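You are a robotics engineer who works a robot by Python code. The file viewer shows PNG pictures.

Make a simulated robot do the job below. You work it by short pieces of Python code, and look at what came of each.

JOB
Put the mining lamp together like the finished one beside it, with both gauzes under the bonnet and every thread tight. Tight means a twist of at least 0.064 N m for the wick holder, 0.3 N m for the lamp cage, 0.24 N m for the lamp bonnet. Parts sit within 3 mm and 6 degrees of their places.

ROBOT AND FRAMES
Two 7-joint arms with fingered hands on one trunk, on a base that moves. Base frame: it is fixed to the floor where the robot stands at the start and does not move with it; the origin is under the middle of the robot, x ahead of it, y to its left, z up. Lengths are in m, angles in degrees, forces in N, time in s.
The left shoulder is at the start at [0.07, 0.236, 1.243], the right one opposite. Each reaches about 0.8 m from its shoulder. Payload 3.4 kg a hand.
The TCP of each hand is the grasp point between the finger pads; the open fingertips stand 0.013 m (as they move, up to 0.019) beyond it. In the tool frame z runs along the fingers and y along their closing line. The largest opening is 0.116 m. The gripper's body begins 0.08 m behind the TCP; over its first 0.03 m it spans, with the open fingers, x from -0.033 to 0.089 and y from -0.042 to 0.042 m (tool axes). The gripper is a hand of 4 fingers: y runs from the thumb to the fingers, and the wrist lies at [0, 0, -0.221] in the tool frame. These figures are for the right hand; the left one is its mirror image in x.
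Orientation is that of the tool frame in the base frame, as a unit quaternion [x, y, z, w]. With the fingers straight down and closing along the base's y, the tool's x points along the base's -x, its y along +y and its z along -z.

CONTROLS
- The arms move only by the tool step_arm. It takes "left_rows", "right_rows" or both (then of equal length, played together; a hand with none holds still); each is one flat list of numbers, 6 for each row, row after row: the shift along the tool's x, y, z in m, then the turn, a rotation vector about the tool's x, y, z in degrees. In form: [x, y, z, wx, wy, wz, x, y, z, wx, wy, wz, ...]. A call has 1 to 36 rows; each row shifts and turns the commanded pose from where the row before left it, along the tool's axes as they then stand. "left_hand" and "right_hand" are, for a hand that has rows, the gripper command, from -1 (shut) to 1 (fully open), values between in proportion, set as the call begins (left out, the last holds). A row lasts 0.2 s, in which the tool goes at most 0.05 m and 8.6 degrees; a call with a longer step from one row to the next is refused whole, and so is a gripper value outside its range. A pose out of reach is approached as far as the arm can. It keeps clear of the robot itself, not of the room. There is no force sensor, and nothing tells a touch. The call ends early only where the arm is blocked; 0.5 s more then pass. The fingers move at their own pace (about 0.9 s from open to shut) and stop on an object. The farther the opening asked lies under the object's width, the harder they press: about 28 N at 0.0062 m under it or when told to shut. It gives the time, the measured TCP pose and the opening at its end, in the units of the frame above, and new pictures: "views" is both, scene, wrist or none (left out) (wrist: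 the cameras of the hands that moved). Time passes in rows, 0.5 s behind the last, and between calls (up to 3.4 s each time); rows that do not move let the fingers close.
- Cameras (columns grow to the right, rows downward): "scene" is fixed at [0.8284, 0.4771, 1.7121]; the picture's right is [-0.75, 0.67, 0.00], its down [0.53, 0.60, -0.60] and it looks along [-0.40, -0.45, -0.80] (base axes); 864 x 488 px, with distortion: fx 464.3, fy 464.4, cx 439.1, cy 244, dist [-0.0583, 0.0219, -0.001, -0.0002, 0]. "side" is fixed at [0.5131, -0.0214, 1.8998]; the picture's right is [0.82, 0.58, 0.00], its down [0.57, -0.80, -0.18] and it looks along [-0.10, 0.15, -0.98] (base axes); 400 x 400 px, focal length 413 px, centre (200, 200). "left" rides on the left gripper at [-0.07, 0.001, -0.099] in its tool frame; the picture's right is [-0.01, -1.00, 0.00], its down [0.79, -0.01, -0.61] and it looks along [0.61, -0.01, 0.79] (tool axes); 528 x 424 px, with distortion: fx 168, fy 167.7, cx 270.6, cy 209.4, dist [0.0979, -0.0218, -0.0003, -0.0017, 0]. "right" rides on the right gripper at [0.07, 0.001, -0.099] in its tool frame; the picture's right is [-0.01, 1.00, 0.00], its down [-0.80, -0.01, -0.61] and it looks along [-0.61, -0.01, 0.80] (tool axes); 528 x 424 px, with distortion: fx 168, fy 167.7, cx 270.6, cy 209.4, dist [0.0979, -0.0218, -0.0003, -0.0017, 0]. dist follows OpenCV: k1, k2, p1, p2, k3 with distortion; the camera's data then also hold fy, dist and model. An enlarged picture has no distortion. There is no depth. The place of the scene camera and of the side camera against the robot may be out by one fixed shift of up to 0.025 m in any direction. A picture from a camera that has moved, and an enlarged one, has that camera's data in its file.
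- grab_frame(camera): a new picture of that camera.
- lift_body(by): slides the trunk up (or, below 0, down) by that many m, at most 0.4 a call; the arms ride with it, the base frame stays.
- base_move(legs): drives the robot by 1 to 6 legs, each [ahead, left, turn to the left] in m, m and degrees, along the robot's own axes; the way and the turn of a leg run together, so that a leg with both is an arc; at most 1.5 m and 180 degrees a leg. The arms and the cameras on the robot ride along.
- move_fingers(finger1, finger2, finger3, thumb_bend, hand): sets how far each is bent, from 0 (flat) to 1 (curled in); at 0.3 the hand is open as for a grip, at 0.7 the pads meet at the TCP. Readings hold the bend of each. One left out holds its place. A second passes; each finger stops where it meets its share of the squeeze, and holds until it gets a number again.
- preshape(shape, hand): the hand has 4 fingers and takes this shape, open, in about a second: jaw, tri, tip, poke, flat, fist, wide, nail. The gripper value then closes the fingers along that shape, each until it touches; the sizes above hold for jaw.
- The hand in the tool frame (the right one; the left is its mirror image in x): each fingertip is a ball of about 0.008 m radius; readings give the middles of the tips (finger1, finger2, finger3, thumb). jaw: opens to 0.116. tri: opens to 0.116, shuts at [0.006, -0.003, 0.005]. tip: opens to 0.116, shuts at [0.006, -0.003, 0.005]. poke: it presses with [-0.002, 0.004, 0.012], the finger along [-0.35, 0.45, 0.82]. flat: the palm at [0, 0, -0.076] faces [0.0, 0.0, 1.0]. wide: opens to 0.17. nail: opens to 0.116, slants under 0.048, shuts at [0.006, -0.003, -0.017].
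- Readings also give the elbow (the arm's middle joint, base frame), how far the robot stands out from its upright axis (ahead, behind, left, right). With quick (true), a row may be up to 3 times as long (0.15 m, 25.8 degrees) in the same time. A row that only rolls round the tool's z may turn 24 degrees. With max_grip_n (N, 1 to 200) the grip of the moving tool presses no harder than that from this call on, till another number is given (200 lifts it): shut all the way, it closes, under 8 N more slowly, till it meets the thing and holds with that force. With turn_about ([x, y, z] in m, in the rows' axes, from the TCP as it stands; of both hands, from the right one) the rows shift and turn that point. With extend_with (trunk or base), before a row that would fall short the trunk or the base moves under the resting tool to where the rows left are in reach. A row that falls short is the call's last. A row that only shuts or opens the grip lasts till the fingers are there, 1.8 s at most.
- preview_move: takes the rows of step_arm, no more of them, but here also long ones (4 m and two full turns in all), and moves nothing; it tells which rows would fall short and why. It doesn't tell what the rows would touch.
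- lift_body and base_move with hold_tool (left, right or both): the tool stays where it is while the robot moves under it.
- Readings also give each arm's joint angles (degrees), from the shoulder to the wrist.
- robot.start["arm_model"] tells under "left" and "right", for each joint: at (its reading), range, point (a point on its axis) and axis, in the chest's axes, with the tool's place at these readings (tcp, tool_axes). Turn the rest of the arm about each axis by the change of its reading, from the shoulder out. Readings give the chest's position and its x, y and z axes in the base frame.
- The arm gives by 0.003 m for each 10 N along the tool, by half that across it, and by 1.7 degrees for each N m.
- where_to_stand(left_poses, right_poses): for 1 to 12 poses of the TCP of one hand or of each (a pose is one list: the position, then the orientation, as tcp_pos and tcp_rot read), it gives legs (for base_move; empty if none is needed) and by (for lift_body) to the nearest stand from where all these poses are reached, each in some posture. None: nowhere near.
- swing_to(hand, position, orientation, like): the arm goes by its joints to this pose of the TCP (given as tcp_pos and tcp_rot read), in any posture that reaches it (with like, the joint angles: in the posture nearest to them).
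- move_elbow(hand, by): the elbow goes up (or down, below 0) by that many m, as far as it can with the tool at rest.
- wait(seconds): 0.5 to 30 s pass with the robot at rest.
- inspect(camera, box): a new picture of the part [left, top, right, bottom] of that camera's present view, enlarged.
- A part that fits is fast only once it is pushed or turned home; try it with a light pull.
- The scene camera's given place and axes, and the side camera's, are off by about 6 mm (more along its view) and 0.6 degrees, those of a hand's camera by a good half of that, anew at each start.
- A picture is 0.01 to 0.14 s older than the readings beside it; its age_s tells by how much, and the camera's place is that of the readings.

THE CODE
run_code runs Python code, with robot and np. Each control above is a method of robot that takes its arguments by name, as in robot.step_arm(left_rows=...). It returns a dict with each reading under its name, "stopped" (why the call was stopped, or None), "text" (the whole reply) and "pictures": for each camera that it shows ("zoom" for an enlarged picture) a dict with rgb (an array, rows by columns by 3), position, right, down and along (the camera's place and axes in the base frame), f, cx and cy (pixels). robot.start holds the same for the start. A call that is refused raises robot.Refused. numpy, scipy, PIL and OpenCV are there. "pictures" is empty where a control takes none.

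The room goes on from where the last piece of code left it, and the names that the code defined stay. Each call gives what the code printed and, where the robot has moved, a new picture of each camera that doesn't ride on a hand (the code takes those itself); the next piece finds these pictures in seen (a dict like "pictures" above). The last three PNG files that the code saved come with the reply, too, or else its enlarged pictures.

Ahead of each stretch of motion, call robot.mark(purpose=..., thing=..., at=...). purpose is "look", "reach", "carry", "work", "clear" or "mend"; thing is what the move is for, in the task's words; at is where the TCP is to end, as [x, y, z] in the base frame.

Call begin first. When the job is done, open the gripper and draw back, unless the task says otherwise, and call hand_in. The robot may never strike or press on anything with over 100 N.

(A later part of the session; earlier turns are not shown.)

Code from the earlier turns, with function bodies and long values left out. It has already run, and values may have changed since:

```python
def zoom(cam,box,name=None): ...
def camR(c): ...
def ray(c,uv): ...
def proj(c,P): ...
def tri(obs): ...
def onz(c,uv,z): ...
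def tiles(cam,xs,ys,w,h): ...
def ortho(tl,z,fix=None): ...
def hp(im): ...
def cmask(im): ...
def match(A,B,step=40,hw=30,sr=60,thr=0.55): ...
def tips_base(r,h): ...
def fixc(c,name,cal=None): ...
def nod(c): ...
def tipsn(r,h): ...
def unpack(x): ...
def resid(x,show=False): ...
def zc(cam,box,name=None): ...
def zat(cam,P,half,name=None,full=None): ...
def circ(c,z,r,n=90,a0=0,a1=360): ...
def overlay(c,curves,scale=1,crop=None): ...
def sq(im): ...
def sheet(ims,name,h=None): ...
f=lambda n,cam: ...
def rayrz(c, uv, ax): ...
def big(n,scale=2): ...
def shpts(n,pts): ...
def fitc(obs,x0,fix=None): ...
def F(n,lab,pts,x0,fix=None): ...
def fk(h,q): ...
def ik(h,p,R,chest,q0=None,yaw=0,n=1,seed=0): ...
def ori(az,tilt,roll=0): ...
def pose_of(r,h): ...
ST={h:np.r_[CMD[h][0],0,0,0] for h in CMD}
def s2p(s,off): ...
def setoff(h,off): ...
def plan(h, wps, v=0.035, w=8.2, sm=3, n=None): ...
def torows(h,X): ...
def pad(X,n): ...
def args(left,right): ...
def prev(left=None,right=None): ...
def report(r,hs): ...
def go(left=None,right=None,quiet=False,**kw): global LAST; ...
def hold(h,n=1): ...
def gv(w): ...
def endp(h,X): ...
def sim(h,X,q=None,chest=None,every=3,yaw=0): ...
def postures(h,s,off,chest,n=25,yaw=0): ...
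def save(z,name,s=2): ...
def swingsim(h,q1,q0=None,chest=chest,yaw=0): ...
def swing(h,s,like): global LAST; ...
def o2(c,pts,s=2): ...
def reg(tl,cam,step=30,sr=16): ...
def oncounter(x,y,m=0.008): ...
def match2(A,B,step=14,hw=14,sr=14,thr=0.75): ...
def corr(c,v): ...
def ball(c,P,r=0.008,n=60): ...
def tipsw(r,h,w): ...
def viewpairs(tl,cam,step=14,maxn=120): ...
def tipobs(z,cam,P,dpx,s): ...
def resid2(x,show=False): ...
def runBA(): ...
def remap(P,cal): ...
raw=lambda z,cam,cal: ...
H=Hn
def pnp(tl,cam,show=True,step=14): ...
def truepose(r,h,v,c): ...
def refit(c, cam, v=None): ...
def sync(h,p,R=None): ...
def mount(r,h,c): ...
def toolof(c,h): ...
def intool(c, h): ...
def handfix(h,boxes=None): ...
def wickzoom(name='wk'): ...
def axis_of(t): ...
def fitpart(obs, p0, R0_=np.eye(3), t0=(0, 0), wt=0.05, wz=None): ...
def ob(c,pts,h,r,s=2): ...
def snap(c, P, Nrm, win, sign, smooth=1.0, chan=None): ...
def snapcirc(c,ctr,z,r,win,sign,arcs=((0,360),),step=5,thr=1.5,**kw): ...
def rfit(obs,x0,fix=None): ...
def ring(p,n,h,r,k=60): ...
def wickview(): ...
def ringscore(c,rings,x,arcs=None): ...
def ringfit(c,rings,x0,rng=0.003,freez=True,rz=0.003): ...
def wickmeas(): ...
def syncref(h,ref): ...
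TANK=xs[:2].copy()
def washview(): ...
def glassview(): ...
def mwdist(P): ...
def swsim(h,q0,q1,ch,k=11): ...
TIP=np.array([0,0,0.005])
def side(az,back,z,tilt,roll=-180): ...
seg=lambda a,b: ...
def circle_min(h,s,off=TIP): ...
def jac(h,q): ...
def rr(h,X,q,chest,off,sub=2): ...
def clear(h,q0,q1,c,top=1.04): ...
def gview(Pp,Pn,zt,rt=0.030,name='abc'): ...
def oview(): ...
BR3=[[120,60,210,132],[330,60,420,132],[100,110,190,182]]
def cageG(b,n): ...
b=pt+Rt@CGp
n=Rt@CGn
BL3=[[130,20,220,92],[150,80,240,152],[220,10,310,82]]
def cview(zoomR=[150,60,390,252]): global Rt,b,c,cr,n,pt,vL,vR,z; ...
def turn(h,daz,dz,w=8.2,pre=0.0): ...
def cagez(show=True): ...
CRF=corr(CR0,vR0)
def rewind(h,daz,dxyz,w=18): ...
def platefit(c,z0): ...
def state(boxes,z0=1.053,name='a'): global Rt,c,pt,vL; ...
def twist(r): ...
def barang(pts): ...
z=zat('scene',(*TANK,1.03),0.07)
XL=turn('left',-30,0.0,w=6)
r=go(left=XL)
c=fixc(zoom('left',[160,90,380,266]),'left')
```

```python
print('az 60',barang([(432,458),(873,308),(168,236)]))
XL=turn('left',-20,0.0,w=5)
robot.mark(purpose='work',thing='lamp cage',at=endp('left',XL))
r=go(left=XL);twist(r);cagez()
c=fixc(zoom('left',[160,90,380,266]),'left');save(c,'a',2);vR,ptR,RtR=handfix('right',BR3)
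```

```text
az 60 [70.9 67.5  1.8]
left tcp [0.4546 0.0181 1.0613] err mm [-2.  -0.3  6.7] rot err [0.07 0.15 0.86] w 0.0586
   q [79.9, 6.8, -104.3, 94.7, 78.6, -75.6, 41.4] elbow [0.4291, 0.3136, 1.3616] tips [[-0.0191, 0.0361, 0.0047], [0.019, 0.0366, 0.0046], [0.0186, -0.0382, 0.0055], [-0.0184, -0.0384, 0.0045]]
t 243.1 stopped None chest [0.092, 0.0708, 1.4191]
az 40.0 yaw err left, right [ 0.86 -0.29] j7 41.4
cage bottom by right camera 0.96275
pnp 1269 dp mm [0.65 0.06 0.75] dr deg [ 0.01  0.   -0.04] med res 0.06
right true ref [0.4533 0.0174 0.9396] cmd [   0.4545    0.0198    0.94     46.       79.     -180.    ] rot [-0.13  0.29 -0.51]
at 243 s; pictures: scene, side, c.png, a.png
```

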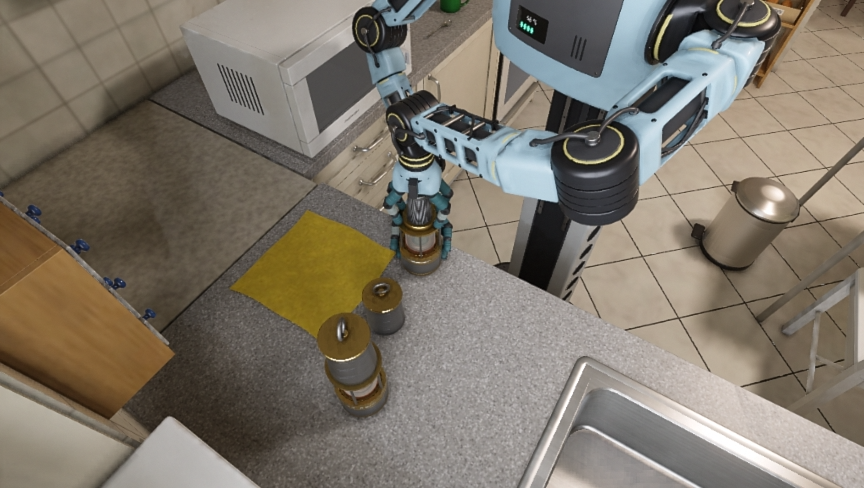

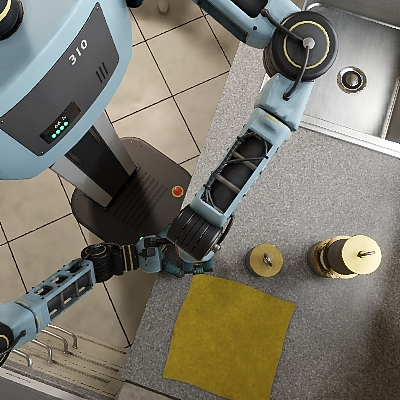

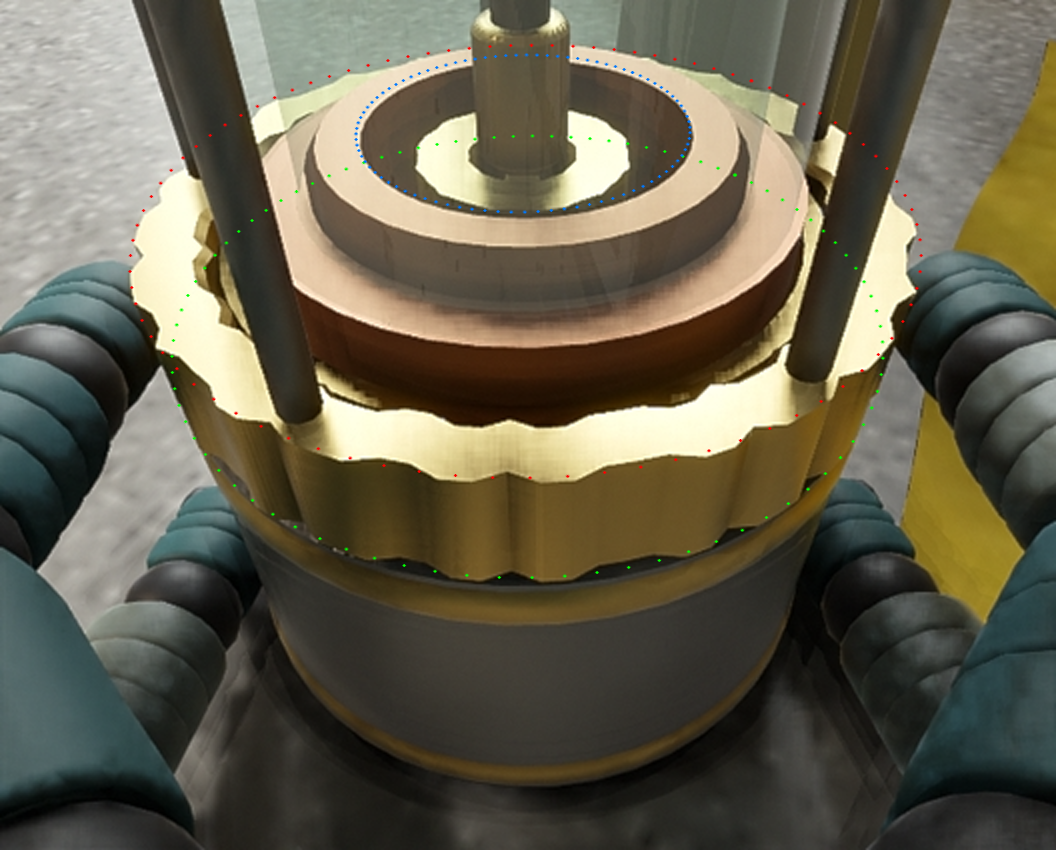

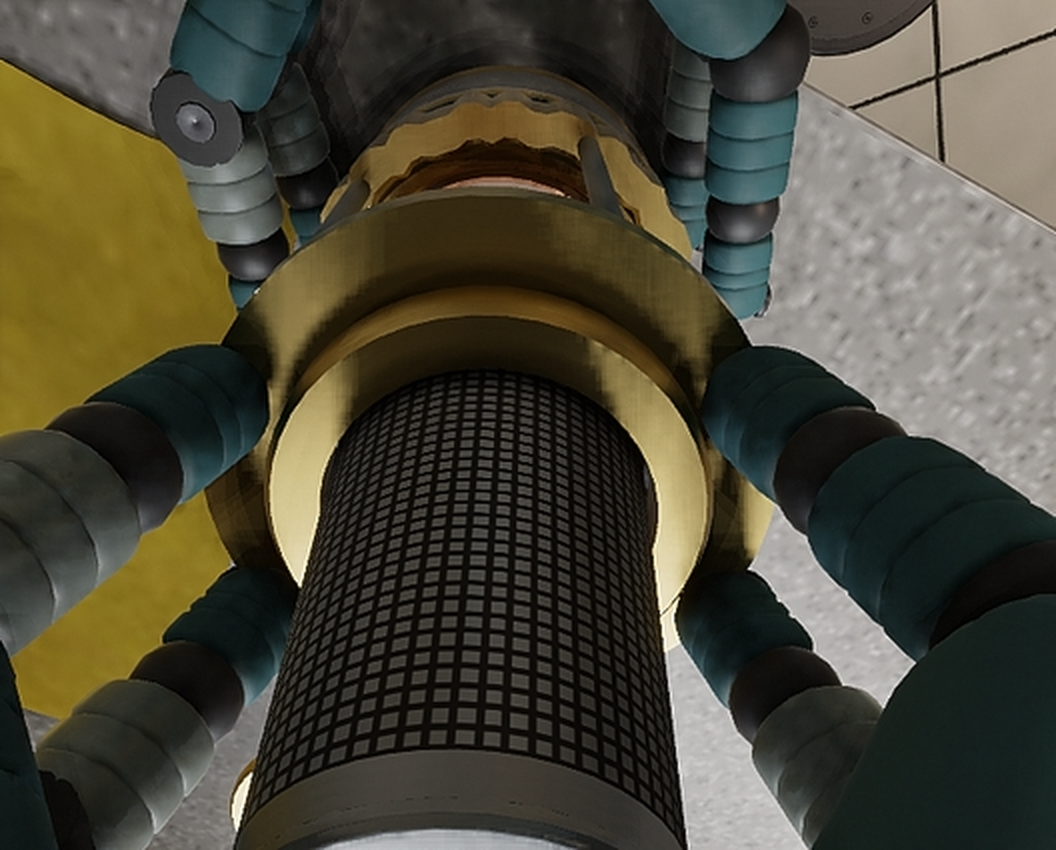

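```python
print('az 40',barang([(298,415),(812,372)]))
setoff('left',TIP);s=ST['left'].copy();print(s)
XL=plan('left',[(s+[0,0,0.016,1.0,0,0],0.006)])
robot.mark(purpose='clear',thing='lamp cage',at=endp('left',XL))
r=go(left=XL,left_hand=gv(0.061));twist(r)
z=zat('scene',(*BON,0.98),0.07);save(overlay(z,[circ(BON,1.0015,0.037),circ(BON,0.9096,0.035)],1.5),'a',1)
s=ST['left'].copy()
XL=plan('left',[([s[0],s[1],1.152,65,0,180],0.03),[0.535,0.052,1.152,115,0,180],[BON[0]-0.004,BON[1]-0.002,1.10,150,0,180],([BON[0]+0.002,BON[1],1.04,160,0,180],0.02)],v=0.035,w=12)
print(np.c_[XL[:,:4],np.linalg.norm(XL[:,:2]-TANK,axis=1)].round(3));sim('left',XL);pv=prev(XL,None)
cagez()
```

```text
az 40 [52.5 49.9]
[  0.4566   0.0184   1.0496  40.       0.     180.    ]
left tcp [0.4556 0.0197 1.0727] err mm [-1.   1.3  2.1] rot err [ 0.07  0.15 -0.4 ] w 0.0607
   q [80.9, 7.4, -103.3, 96.0, 79.3, -76.8, 41.5] elbow [0.428, 0.3145, 1.3712] tips [[-0.0194, 0.0396, 0.006], [0.0203, 0.0381, 0.0048], [0.0186, -0.0382, 0.0055], [-0.0182, -0.038, 0.0036]]
t 244.3 stopped None chest [0.0928, 0.0695, 1.42]
az 41.0 yaw err left, right [-0.4  -0.08] j7 41.5
[[  0.457   0.018   1.076  43.773   0.003]
 [  0.457   0.018   1.096  49.32    0.003]
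 [  0.457   0.019   1.124  57.782   0.003]
 [  0.464   0.022   1.143  67.464   0.011]
 [  0.478   0.027   1.152  78.366   0.025]
 [  0.496   0.035   1.152  90.347   0.046]
 [  0.515   0.043   1.152 102.329   0.066]
 [  0.534   0.052   1.146 114.31    0.087]
 [  0.554   0.061   1.135 126.292   0.109]
 [  0.575   0.07    1.117 138.212   0.131]
 [  0.589   0.076   1.099 147.241   0.147]
 [  0.597   0.08    1.08  153.38    0.155]
 [  0.599   0.081   1.06  156.69    0.157]
 [  0.6     0.081   1.047 158.897   0.159]
 [  0.601   0.081   1.04  160.      0.159]]
0 0.0 [  81.    8. -103.   96.   80.  -77.   44.] elb [0.431 0.314 1.373] wr [0.457 0.018 1.302]
3 0.0 [ 87.  10. -96.  99.  86. -84.  67.] elb [0.434 0.323 1.402] wr [0.464 0.022 1.37 ]
6 0.0 [ 87.  12. -94.  92.  87. -85.  92.] elb [0.433 0.336 1.405] wr [0.515 0.044 1.378]
9 0.0 [ 84.  12. -95.  79.  85. -82. 115.] elb [0.431 0.336 1.387] wr [0.574 0.07  1.344]
12 0.0 [ 78.  10. -98.  68.  82. -77. 127.] elb [0.428 0.322 1.359] wr [0.599 0.081 1.286]
14 0.0 [ 76.   8. -98.  65.  81. -75. 129.] elb [0.425 0.317 1.35 ] wr [0.601 0.081 1.266]
15 rows: every row is in reach
left fingertips at the last pose, as now bent (base frame): [[0.63, 0.111, 1.042], [0.595, 0.124, 1.042], [0.568, 0.052, 1.042], [0.603, 0.039, 1.043]]
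cage bottom by right camera 0.96275
at 244 s; pictures: scene, side, a.png, c.png
```

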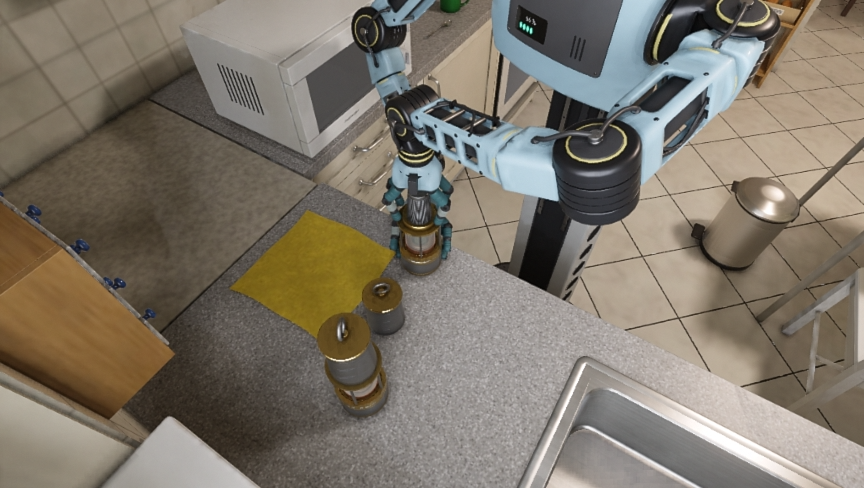

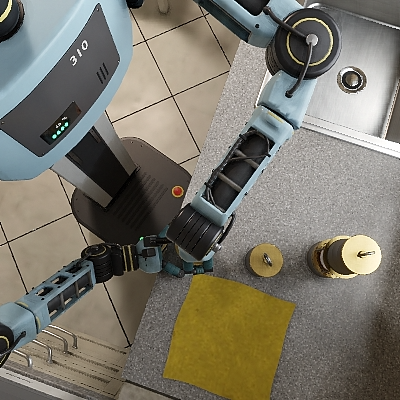

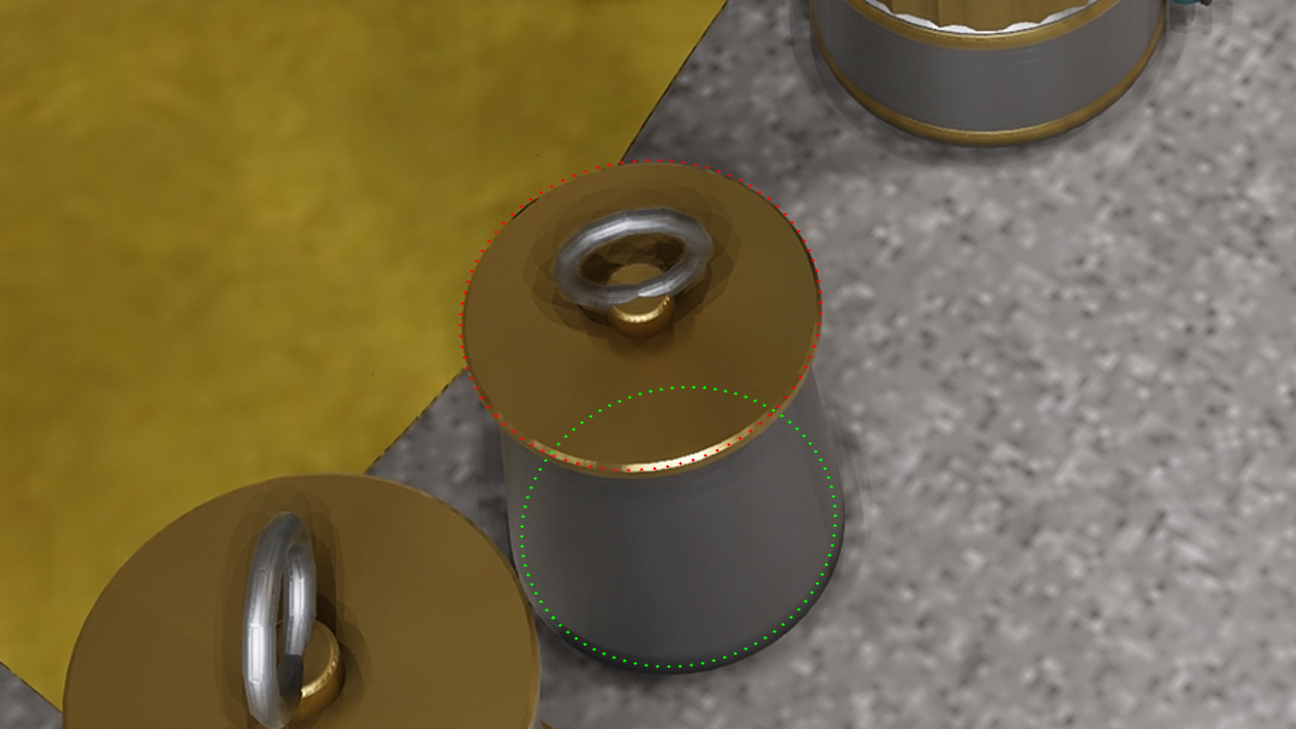

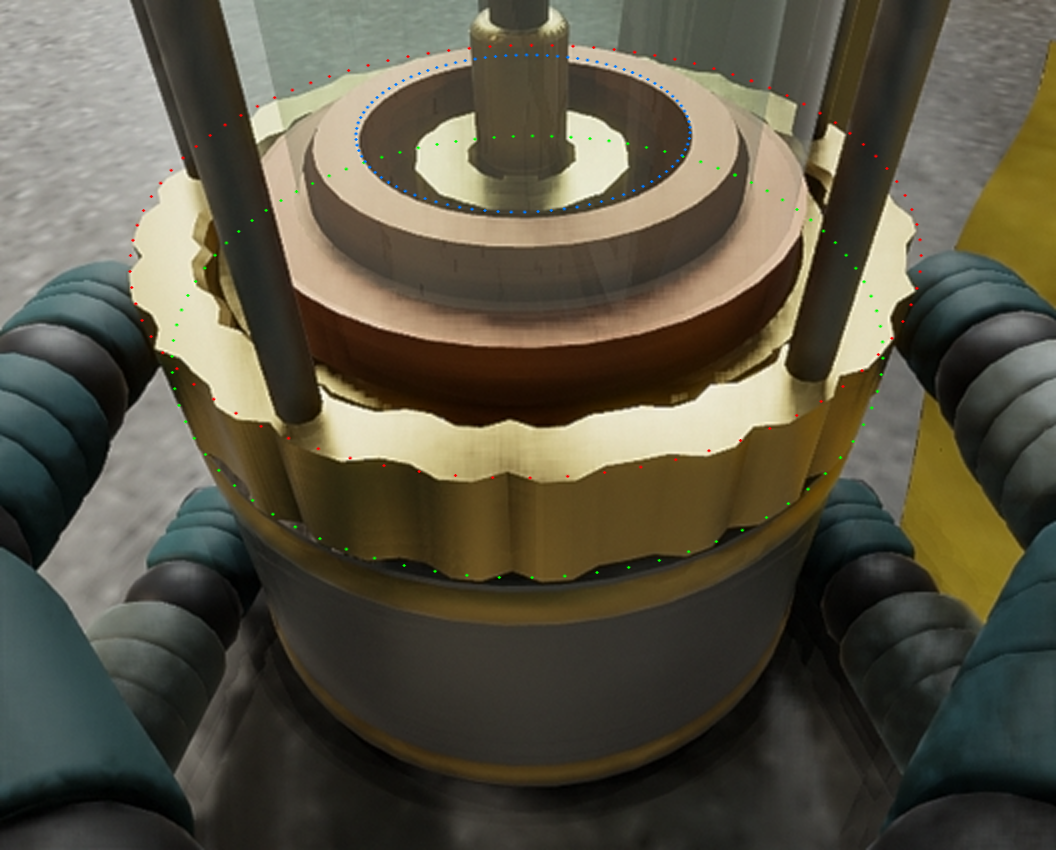

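```python
robot.mark(purpose='reach',thing='lamp bonnet',at=endp('left',XL))
r=go(left=XL,left_hand=gv(0.086),quick=True)
vL,pt,Rt=handfix('left',[[130,20,220,92],[220,10,310,82],[150,80,240,152]])
c=corr(fixc(zoom('left',[170,80,370,240]),'left'),vL)
x,sc=ringfit(c,[(0,0.0368,0,0.0003)],[*BON,1.0012],freez=False);print(x)
save(overlay(c,[circ(x[:2],1.0012,0.0368),circ(x[:2],0.9096,0.0368)],2),'a',1)
z=zat('scene',(*TANK,1.04),0.11);save(overlay(z,[circ(TANK,1.0515,0.0438),circ(TANK,1.0591,0.032),circ(TANK,1.1243,0.0195)],1.5),'b',1)
```

```text
left tcp [0.5996 0.0819 1.0486] err mm [-1.1  0.6  3.6] rot err [-0.32  0.17 -0.39] w 0.086
   q [76.2, 9.0, -98.2, 66.6, 81.5, -75.0, 129.3] elbow [0.4254, 0.321, 1.351] tips [[-0.0195, 0.0511, 0.0043], [0.019, 0.0513, 0.0059], [0.019, -0.0513, 0.0049], [-0.0184, -0.0505, 0.004]]
t 247.9 stopped None chest [0.093, 0.0697, 1.4207]
pnp 136 dp mm [ 0.4   0.34 -0.55] dr deg [ 0.02  0.03 -0.07] med res 0.05
left true ref [0.5994 0.0811 1.0432] cmd [  0.6007   0.0813   1.04   160.       0.     180.    ] rot [-0.31  0.19 -0.51]
[0.5991 0.0806 1.0012]
at 248 s; pictures: scene, side, a.png, b.png
```

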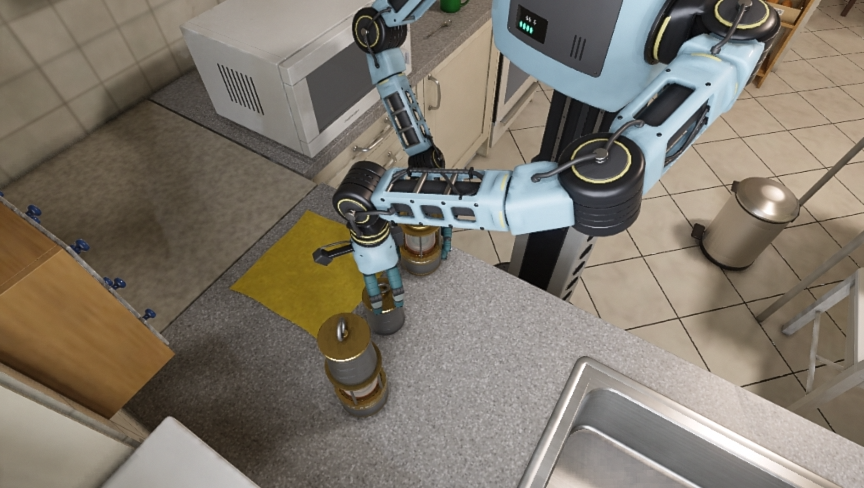

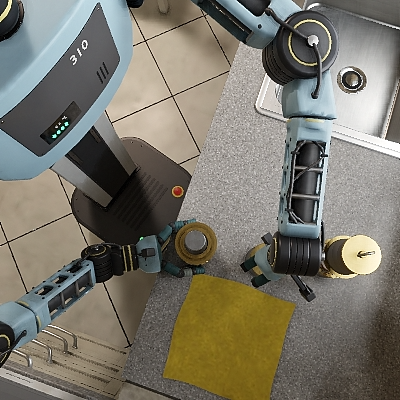

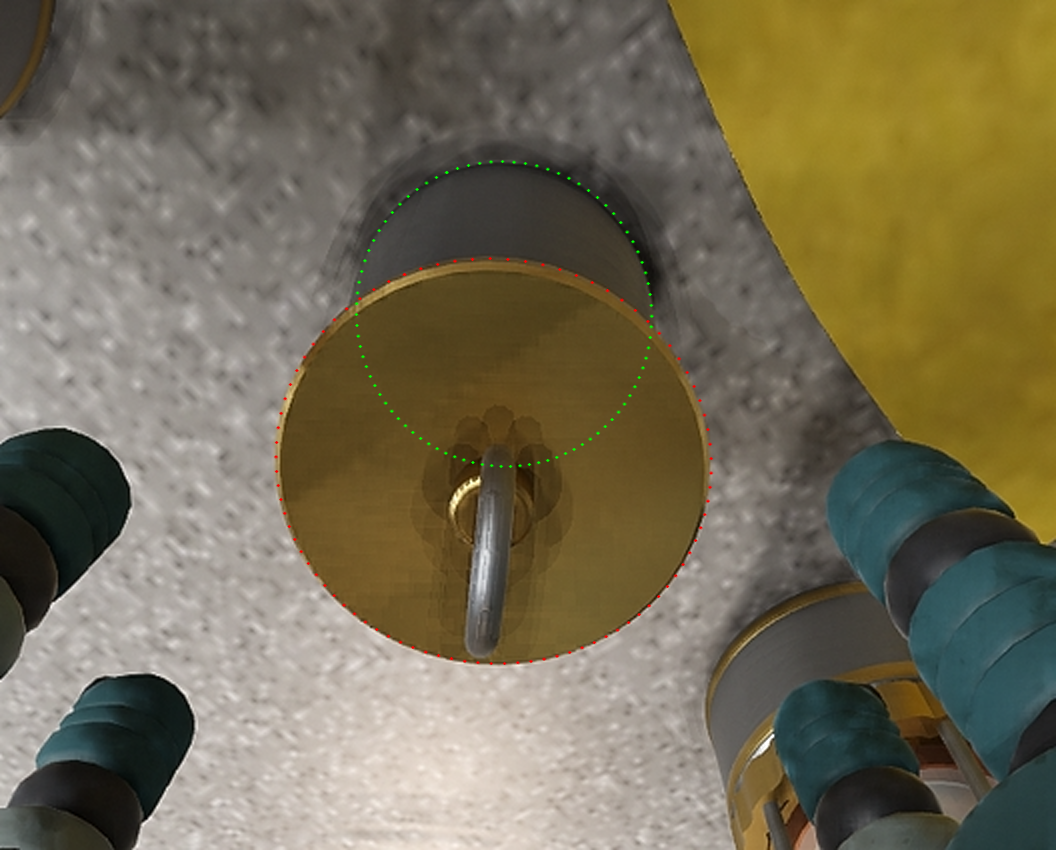

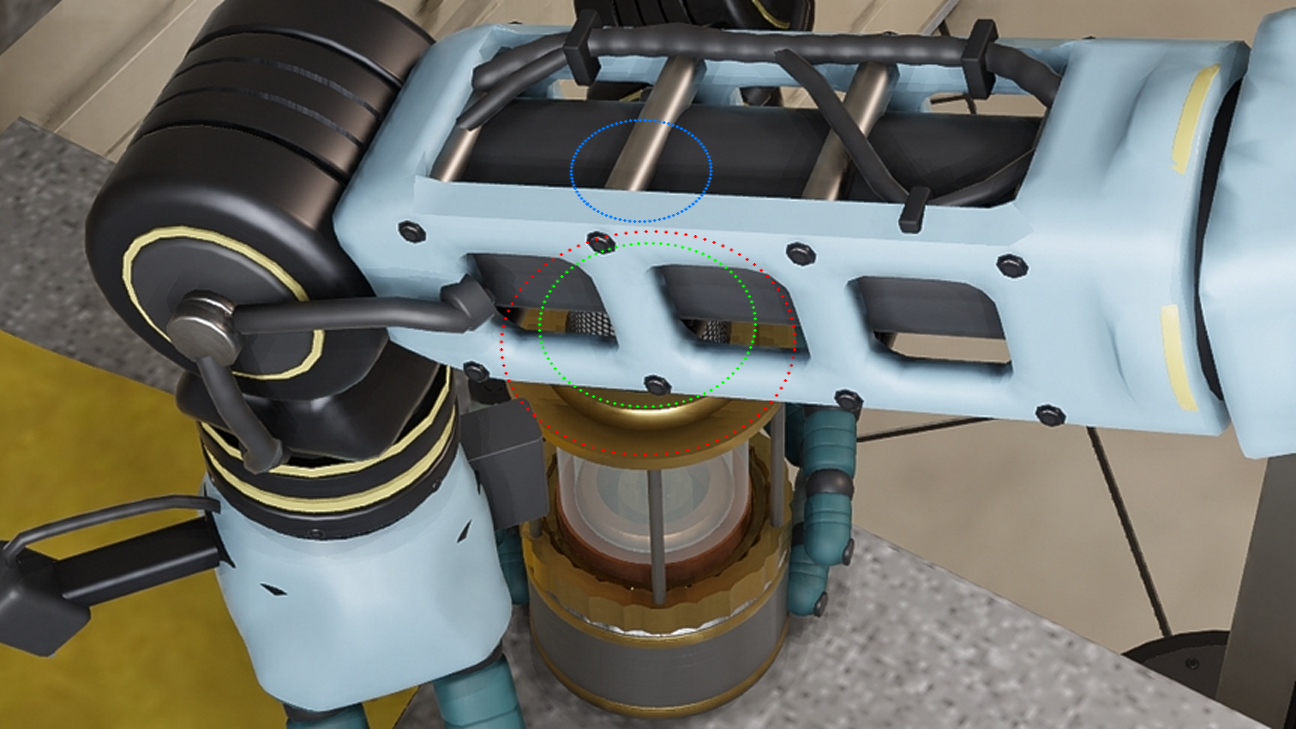

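```python
syncref('left',ST['left'][:3]+[0,0,0.0038]);BON=x[:2].copy()
XL=plan('left',[([0.6006,0.0808,1.005,160,0,180],0.016),([0.6006,0.0808,0.9825,160,0,180],0.012)])
robot.mark(purpose='reach',thing='lamp bonnet',at=endp('left',XL))
r=go(left=XL)
BL5=[[130,20,220,92],[220,10,310,82],[130,80,220,152]]
vL,pt,Rt=handfix('left',BL5)
print('rel',Rt.T@(np.r_[BON,0.982]-pt))
c=corr(fixc(zoom('left',[160,90,380,266]),'left'),vL)
save(overlay(c,[circ(BON,1.0012,0.0368),circ(BON,0.9096,0.0368)],2),'a',1)
```

```text
left tcp [0.6002 0.0816 0.9865] err mm [-0.4  0.8 -1. ] rot err [-0.07  0.25 -0.39] w 0.086
   q [69.9, 3.9, -101.0, 55.4, 79.8, -68.9, 125.0] elbow [0.4155, 0.2967, 1.322] tips [[-0.0195, 0.0511, 0.0043], [0.019, 0.0513, 0.0059], [0.019, -0.0513, 0.0049], [-0.0184, -0.0505, 0.004]]
t 249.8 stopped None chest [0.0933, 0.0698, 1.4221]
pnp 42 dp mm [ 0.23  0.23 -0.18] dr deg [-0.01 -0.01  0.05] med res 0.08
left true ref [0.5999 0.0796 0.9809] cmd [  0.6006   0.0808   0.9825 160.       0.     180.    ] rot [ 0.02  0.36 -0.51]
rel [0.0011 0.0007 0.0039]
at 250 s; pictures: scene, side, a.png
```

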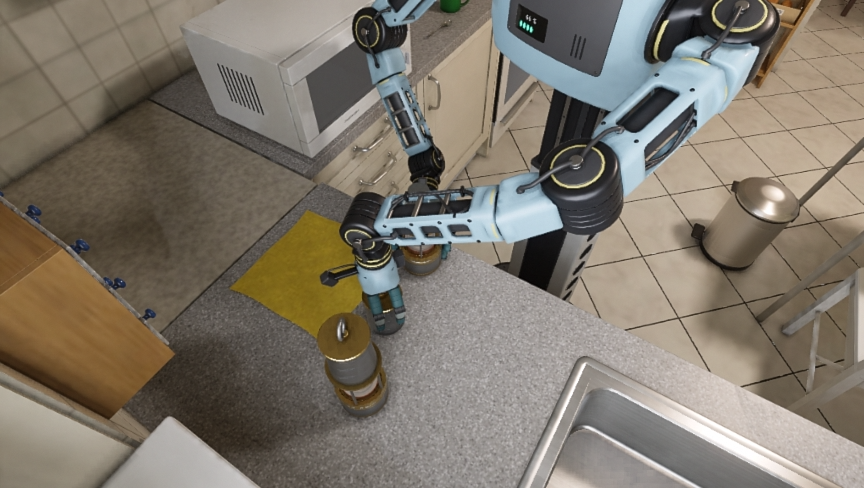

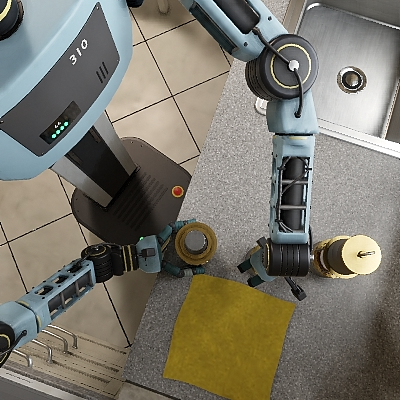

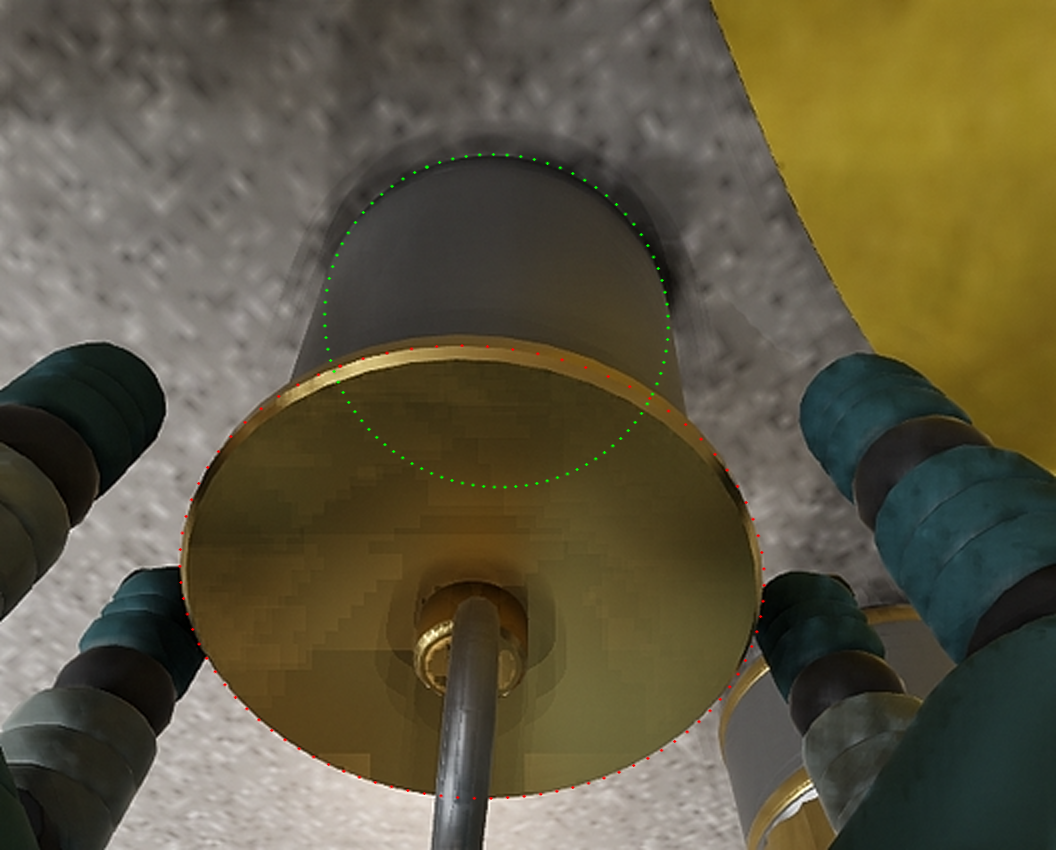

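```python
r=go(left=hold('left',4),right=hold('right',4),left_hand=-1,right_hand=-1,max_grip_n=20)
vL,pt,Rt=handfix('left',BL5)
c=corr(fixc(zoom('left',[160,90,380,266]),'left'),vL)
x,sc=ringfit(c,[(0,0.0368,0,0.0003)],[*BON,1.0012],freez=False,rng=0.002);print(x)
save(overlay(c,[circ(BON,1.0012,0.0368),circ(BON,0.9096,0.0368)],2),'a',1)
vR,ptR,RtR=handfix('right',BR3)
cr=corr(fixc(zoom('right',[165,110,375,278]),'right'),vR)
xw,sc=ringfit(cr,[(0,0.0178,1,0.0002)],[*TANK,0.9848],freez=False,rng=0.002);print('washer lip',xw)
save(overlay(cr,[circ(xw[:2],0.9848,0.0178),circ(xw[:2],0.9096+0.003,0.043)],2),'c',1)
zs=zat('side',(*TANK,1.06),0.06);save(overlay(zs,[circ(TANK,1.0515,0.0438),circ(TANK,1.0591,0.032),circ(TANK,1.1243,0.0195)],2),'b',1)
```

```text
left tcp [0.6003 0.0818 0.9862] err mm [-0.3  1.  -1.3] rot err [-0.07  0.25 -0.39] w 0.0466
   q [69.9, 3.9, -101.0, 55.5, 79.8, -68.8, 125.1] elbow [0.4155, 0.2967, 1.322] tips [[-0.0191, 0.0321, 0.004], [0.0191, 0.034, 0.0038], [0.0186, -0.0317, 0.0038], [-0.0192, -0.0291, 0.004]]
right tcp [0.4512 0.0142 0.9412] err mm [ 0.1 -2.   0.2] rot err [-0.13 -0.13 -0.07] w 0.0794
   q [30.3, 41.0, -108.2, 86.2, -99.3, -48.7, -124.2] elbow [0.2643, -0.325, 1.2259] tips [[0.019, 0.047, 0.0054], [-0.0179, 0.0472, 0.0041], [-0.0185, -0.0461, 0.0055], [0.0186, -0.0468, 0.0052]]
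t 252.4 stopped None chest [0.0937, 0.0702, 1.4221]
pnp 41 dp mm [ 0.21  0.15 -0.33] dr deg [0.03 0.01 0.02] med res 0.08
left true ref [0.6    0.0798 0.9806] cmd [  0.6006   0.0808   0.9825 160.       0.     180.    ] rot [ 0.04  0.39 -0.53]
[0.5993 0.0815 1.0012]
pnp 1258 dp mm [ 0.13  0.48 -0.85] dr deg [-0.03 -0.03 -0.03] med res 0.05
right true ref [0.4536 0.0179 0.9392] cmd [   0.4545    0.0198    0.94     46.       79.     -180.    ] rot [-0.15 -0.27 -0.3 ]
washer lip [0.4547 0.0185 0.9848]
at 252 s; pictures: scene, side, a.png, c.png, b.png
```

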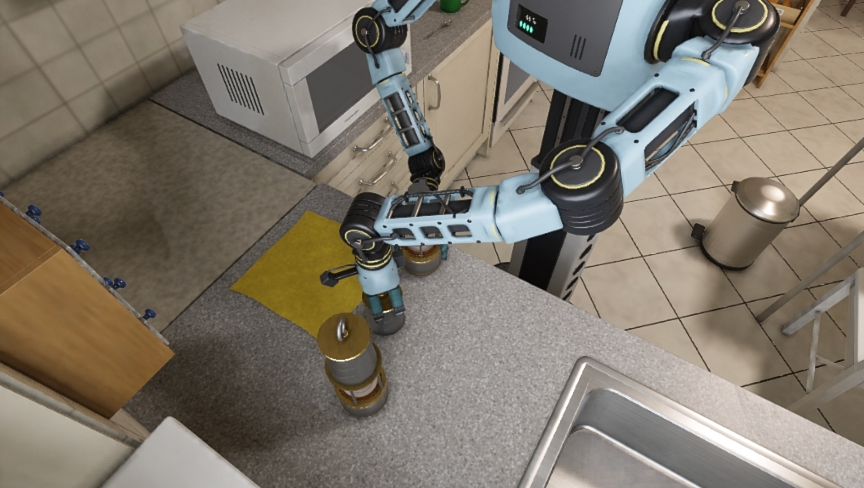

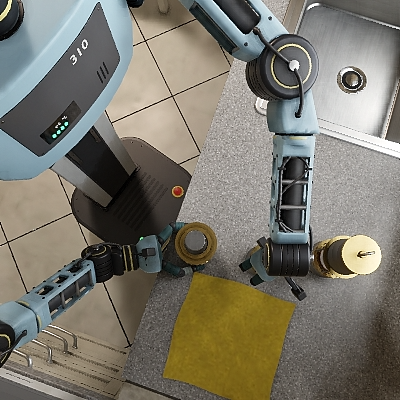

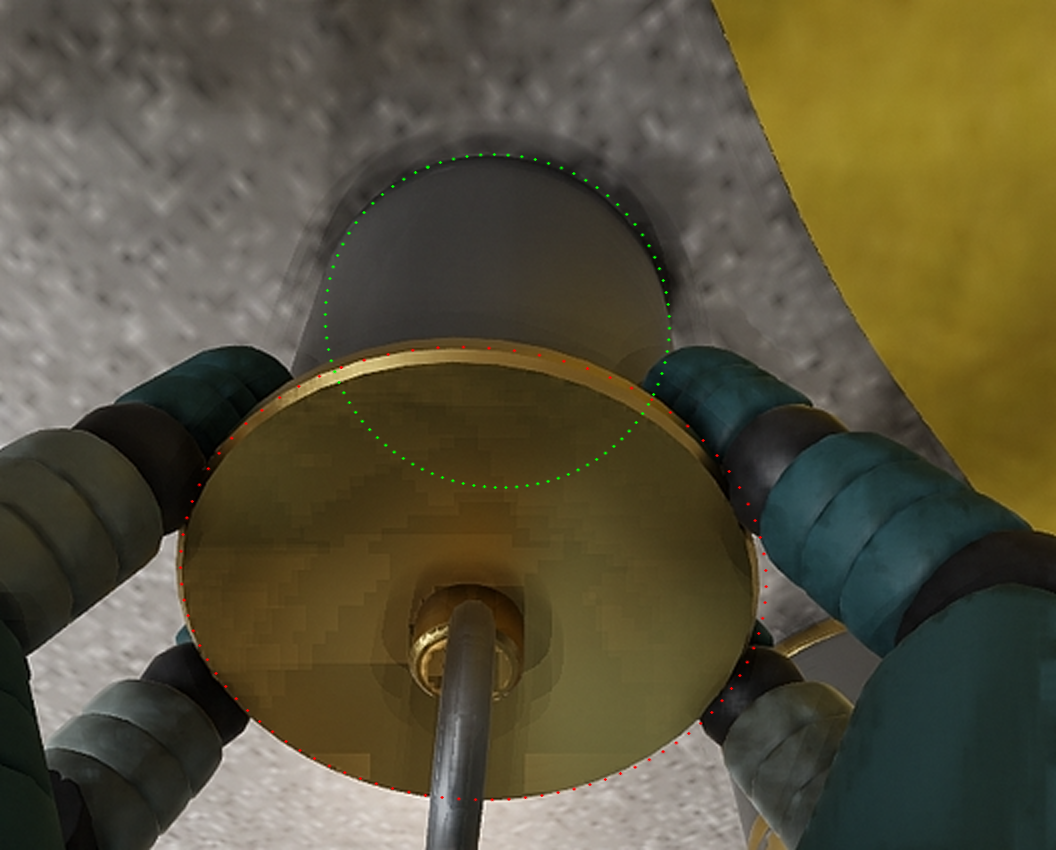

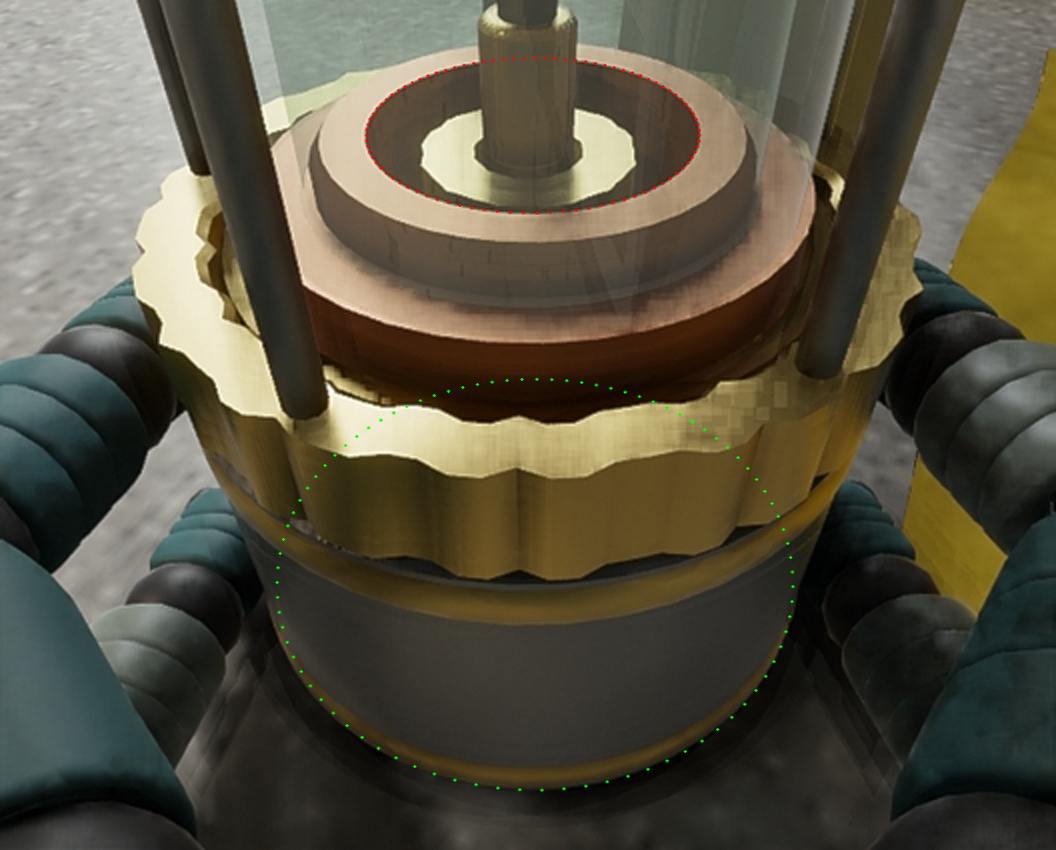

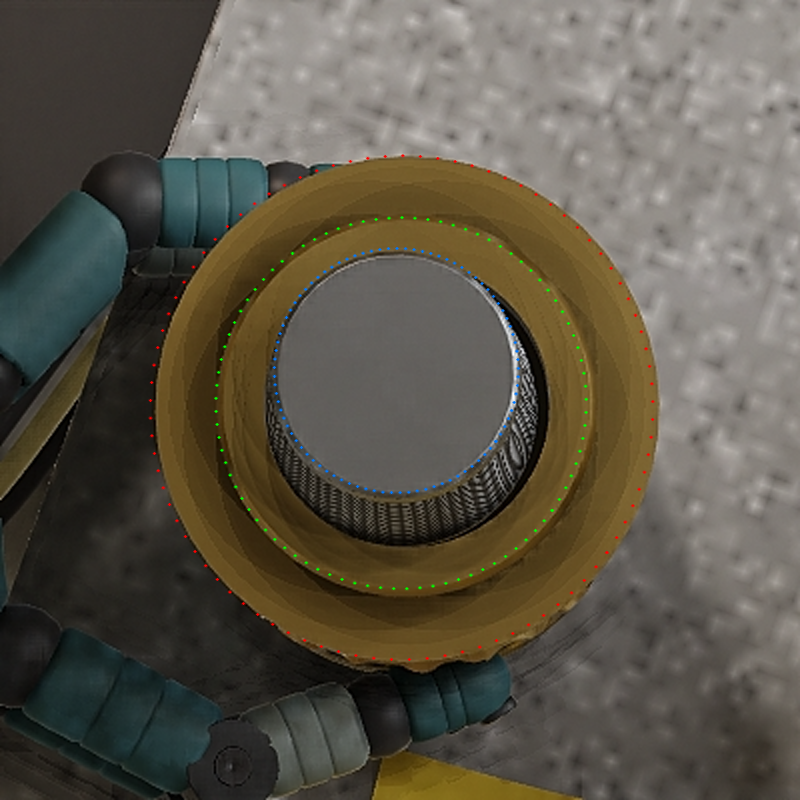

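```python
TANK=np.array([0.4548,0.0188])
BNp=Rt.T@(np.r_[BON,H]-pt);BNn=Rt.T@(np.r_[0.5993,0.0812,1.0012]-np.r_[BON,H]);BNn/=np.linalg.norm(BNn);print(BNp,BNn)
setoff('left',BNp);s=ST['left'].copy();print(s)
XL=plan('left',[([s[0],s[1],0.95,160,0,180],0.016),[0.585,0.076,1.07,160,0,180],[0.548,0.060,1.142,160,0,180],([TANK[0]+0.02,TANK[1]+0.008,1.142,160,0,180],0.024),([TANK[0]+0.002,TANK[1],1.139,160,0,180],0.01),([TANK[0]+0.002,TANK[1],1.131,160,0,180],0.006)],v=0.032)
print(np.c_[XL[:,:3],np.linalg.norm(XL[:,:2]-TANK,axis=1)].round(3));sim('left',XL);pv=prev(XL,None)
```

```text
[0.0006 0.0006 0.076 ] [ 0.0067  0.0051 -1.    ]
[  0.6002   0.0816   0.9115 160.       0.     180.    ]
[[0.6   0.082 0.917 0.158]
 [0.6   0.082 0.927 0.158]
 [0.6   0.081 0.945 0.158]
 [0.598 0.081 0.968 0.156]
 [0.594 0.079 0.996 0.152]
 [0.59  0.078 1.027 0.148]
 [0.585 0.076 1.057 0.142]
 [0.575 0.072 1.085 0.132]
 [0.563 0.066 1.113 0.118]
 [0.547 0.059 1.132 0.101]
 [0.528 0.051 1.141 0.08 ]
 [0.508 0.042 1.142 0.058]
 [0.488 0.033 1.142 0.036]
 [0.473 0.026 1.141 0.02 ]
 [0.463 0.022 1.139 0.009]
 [0.459 0.02  1.136 0.004]
 [0.457 0.019 1.133 0.002]
 [0.457 0.019 1.131 0.002]]
0 0.0 [  70.    4. -101.   56.   80.  -69.  126.] elb [0.418 0.298 1.326] wr [0.601 0.081 1.214]
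3 0.0 [ 76.   8. -99.  66.  81. -74. 130.] elb [0.426 0.317 1.351] wr [0.598 0.08  1.265]
6 0.0 [ 84.  12. -95.  77.  86. -83. 135.] elb [0.433 0.336 1.393] wr [0.585 0.075 1.354]
9 0.0 [ 91.  13. -90.  87.  91. -90. 143.] elb [0.433 0.341 1.427] wr [0.547 0.059 1.429]
12 0.0 [ 92.  12. -89.  97.  92. -91. 155.] elb [0.434 0.332 1.432] wr [0.489 0.032 1.439]
15 0.0 [ 91.  10. -89. 100.  92. -90. 161.] elb [0.435 0.323 1.43 ] wr [0.459 0.019 1.433]
17 0.0 [ 91.   9. -90. 101.  91. -90. 161.] elb [0.435 0.322 1.428] wr [0.457 0.018 1.428]
18 rows: every row is in reach
left fingertips at the last pose, as now bent (base frame): [[0.484, 0.042, 1.202], [0.45, 0.057, 1.202], [0.427, -0.005, 1.202], [0.463, -0.015, 1.202]]
at 252 s; pictures: scene, side
```

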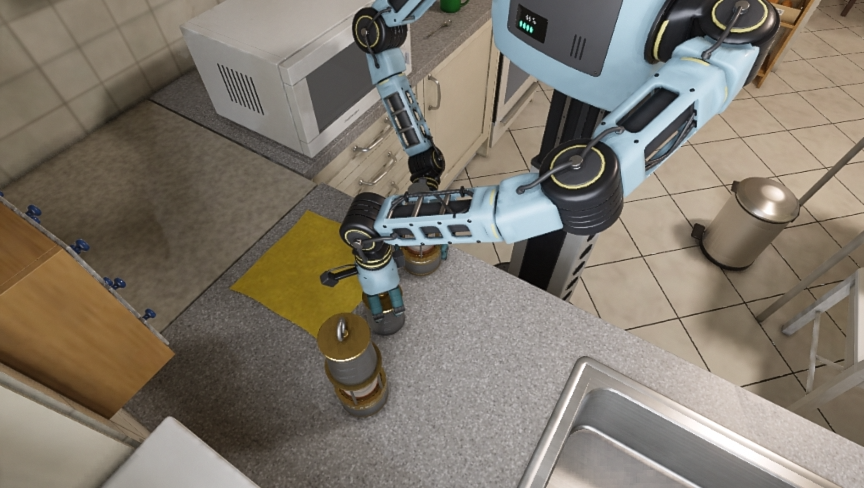

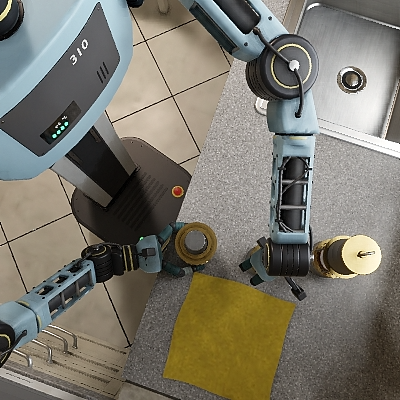

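```python
T=TANK+[0.0022,-0.0002]
XL=plan('left',[([s[0],s[1],0.95,160,0,180],0.016),[0.585,0.076,1.07,160,0,180],[0.548,0.060,1.142,160,0,180],([T[0]+0.018,T[1]+0.008,1.142,160,0,180],0.024),([*T,1.141,160,0,180],0.01),([*T,1.122,160,0,180],0.007),([*T,1.085,160,0,180],0.014),([*T,1.069,160,0,180],0.008)],v=0.032)
print(len(XL))
robot.mark(purpose='carry',thing='lamp bonnet',at=endp('left',XL))
r=go(left=XL)
def bview():
    global vL,pt,Rt,b,n,c,z
    vL,pt,Rt=handfix('left',BL3);b=pt+Rt@BNp;n=Rt@BNn;print('bonnet',b,np.degrees(n[:2]))
    G=[ring(b,n,0.0916,0.0368),ring(b,n,0,0.0368),circ(TANK,1.0515,0.0438),circ(TANK,1.0515,0.0322)]
    c=corr(fixc(zoom('left',[160,90,380,266]),'left'),vL);save(overlay(c,G,2),'a',1)
    z=zat('scene',(*TANK,1.085),0.06);save(overlay(z,G,1.5),'b',1)
bview()
```

```text
24
left tcp [0.4566 0.0183 1.1432] err mm [-0.8  0.5 -1.8] rot err [-0.07  0.25 -0.39] w 0.0466
   q [86.3, 9.0, -95.9, 100.3, 85.3, -84.2, 161.3] elbow [0.4341, 0.3228, 1.3951] tips [[-0.0191, 0.0321, 0.004], [0.0191, 0.034, 0.0038], [0.0186, -0.0317, 0.0038], [-0.0192, -0.0291, 0.004]]
t 257.8 stopped None chest [0.0931, 0.0695, 1.4189]
pnp 417 dp mm [-0.74  2.1  -0.48] dr deg [ 0.03 -0.13 -0.04] med res 0.05
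left true ref [0.4545 0.0174 1.0679] cmd [  0.457    0.0186   1.069  160.       0.     180.    ] rot [-0.13  0.26 -0.53]
bonnet [0.4545 0.0174 1.0679] [0.0052 0.5366]
at 258 s; pictures: scene, side, a.png, b.png
```

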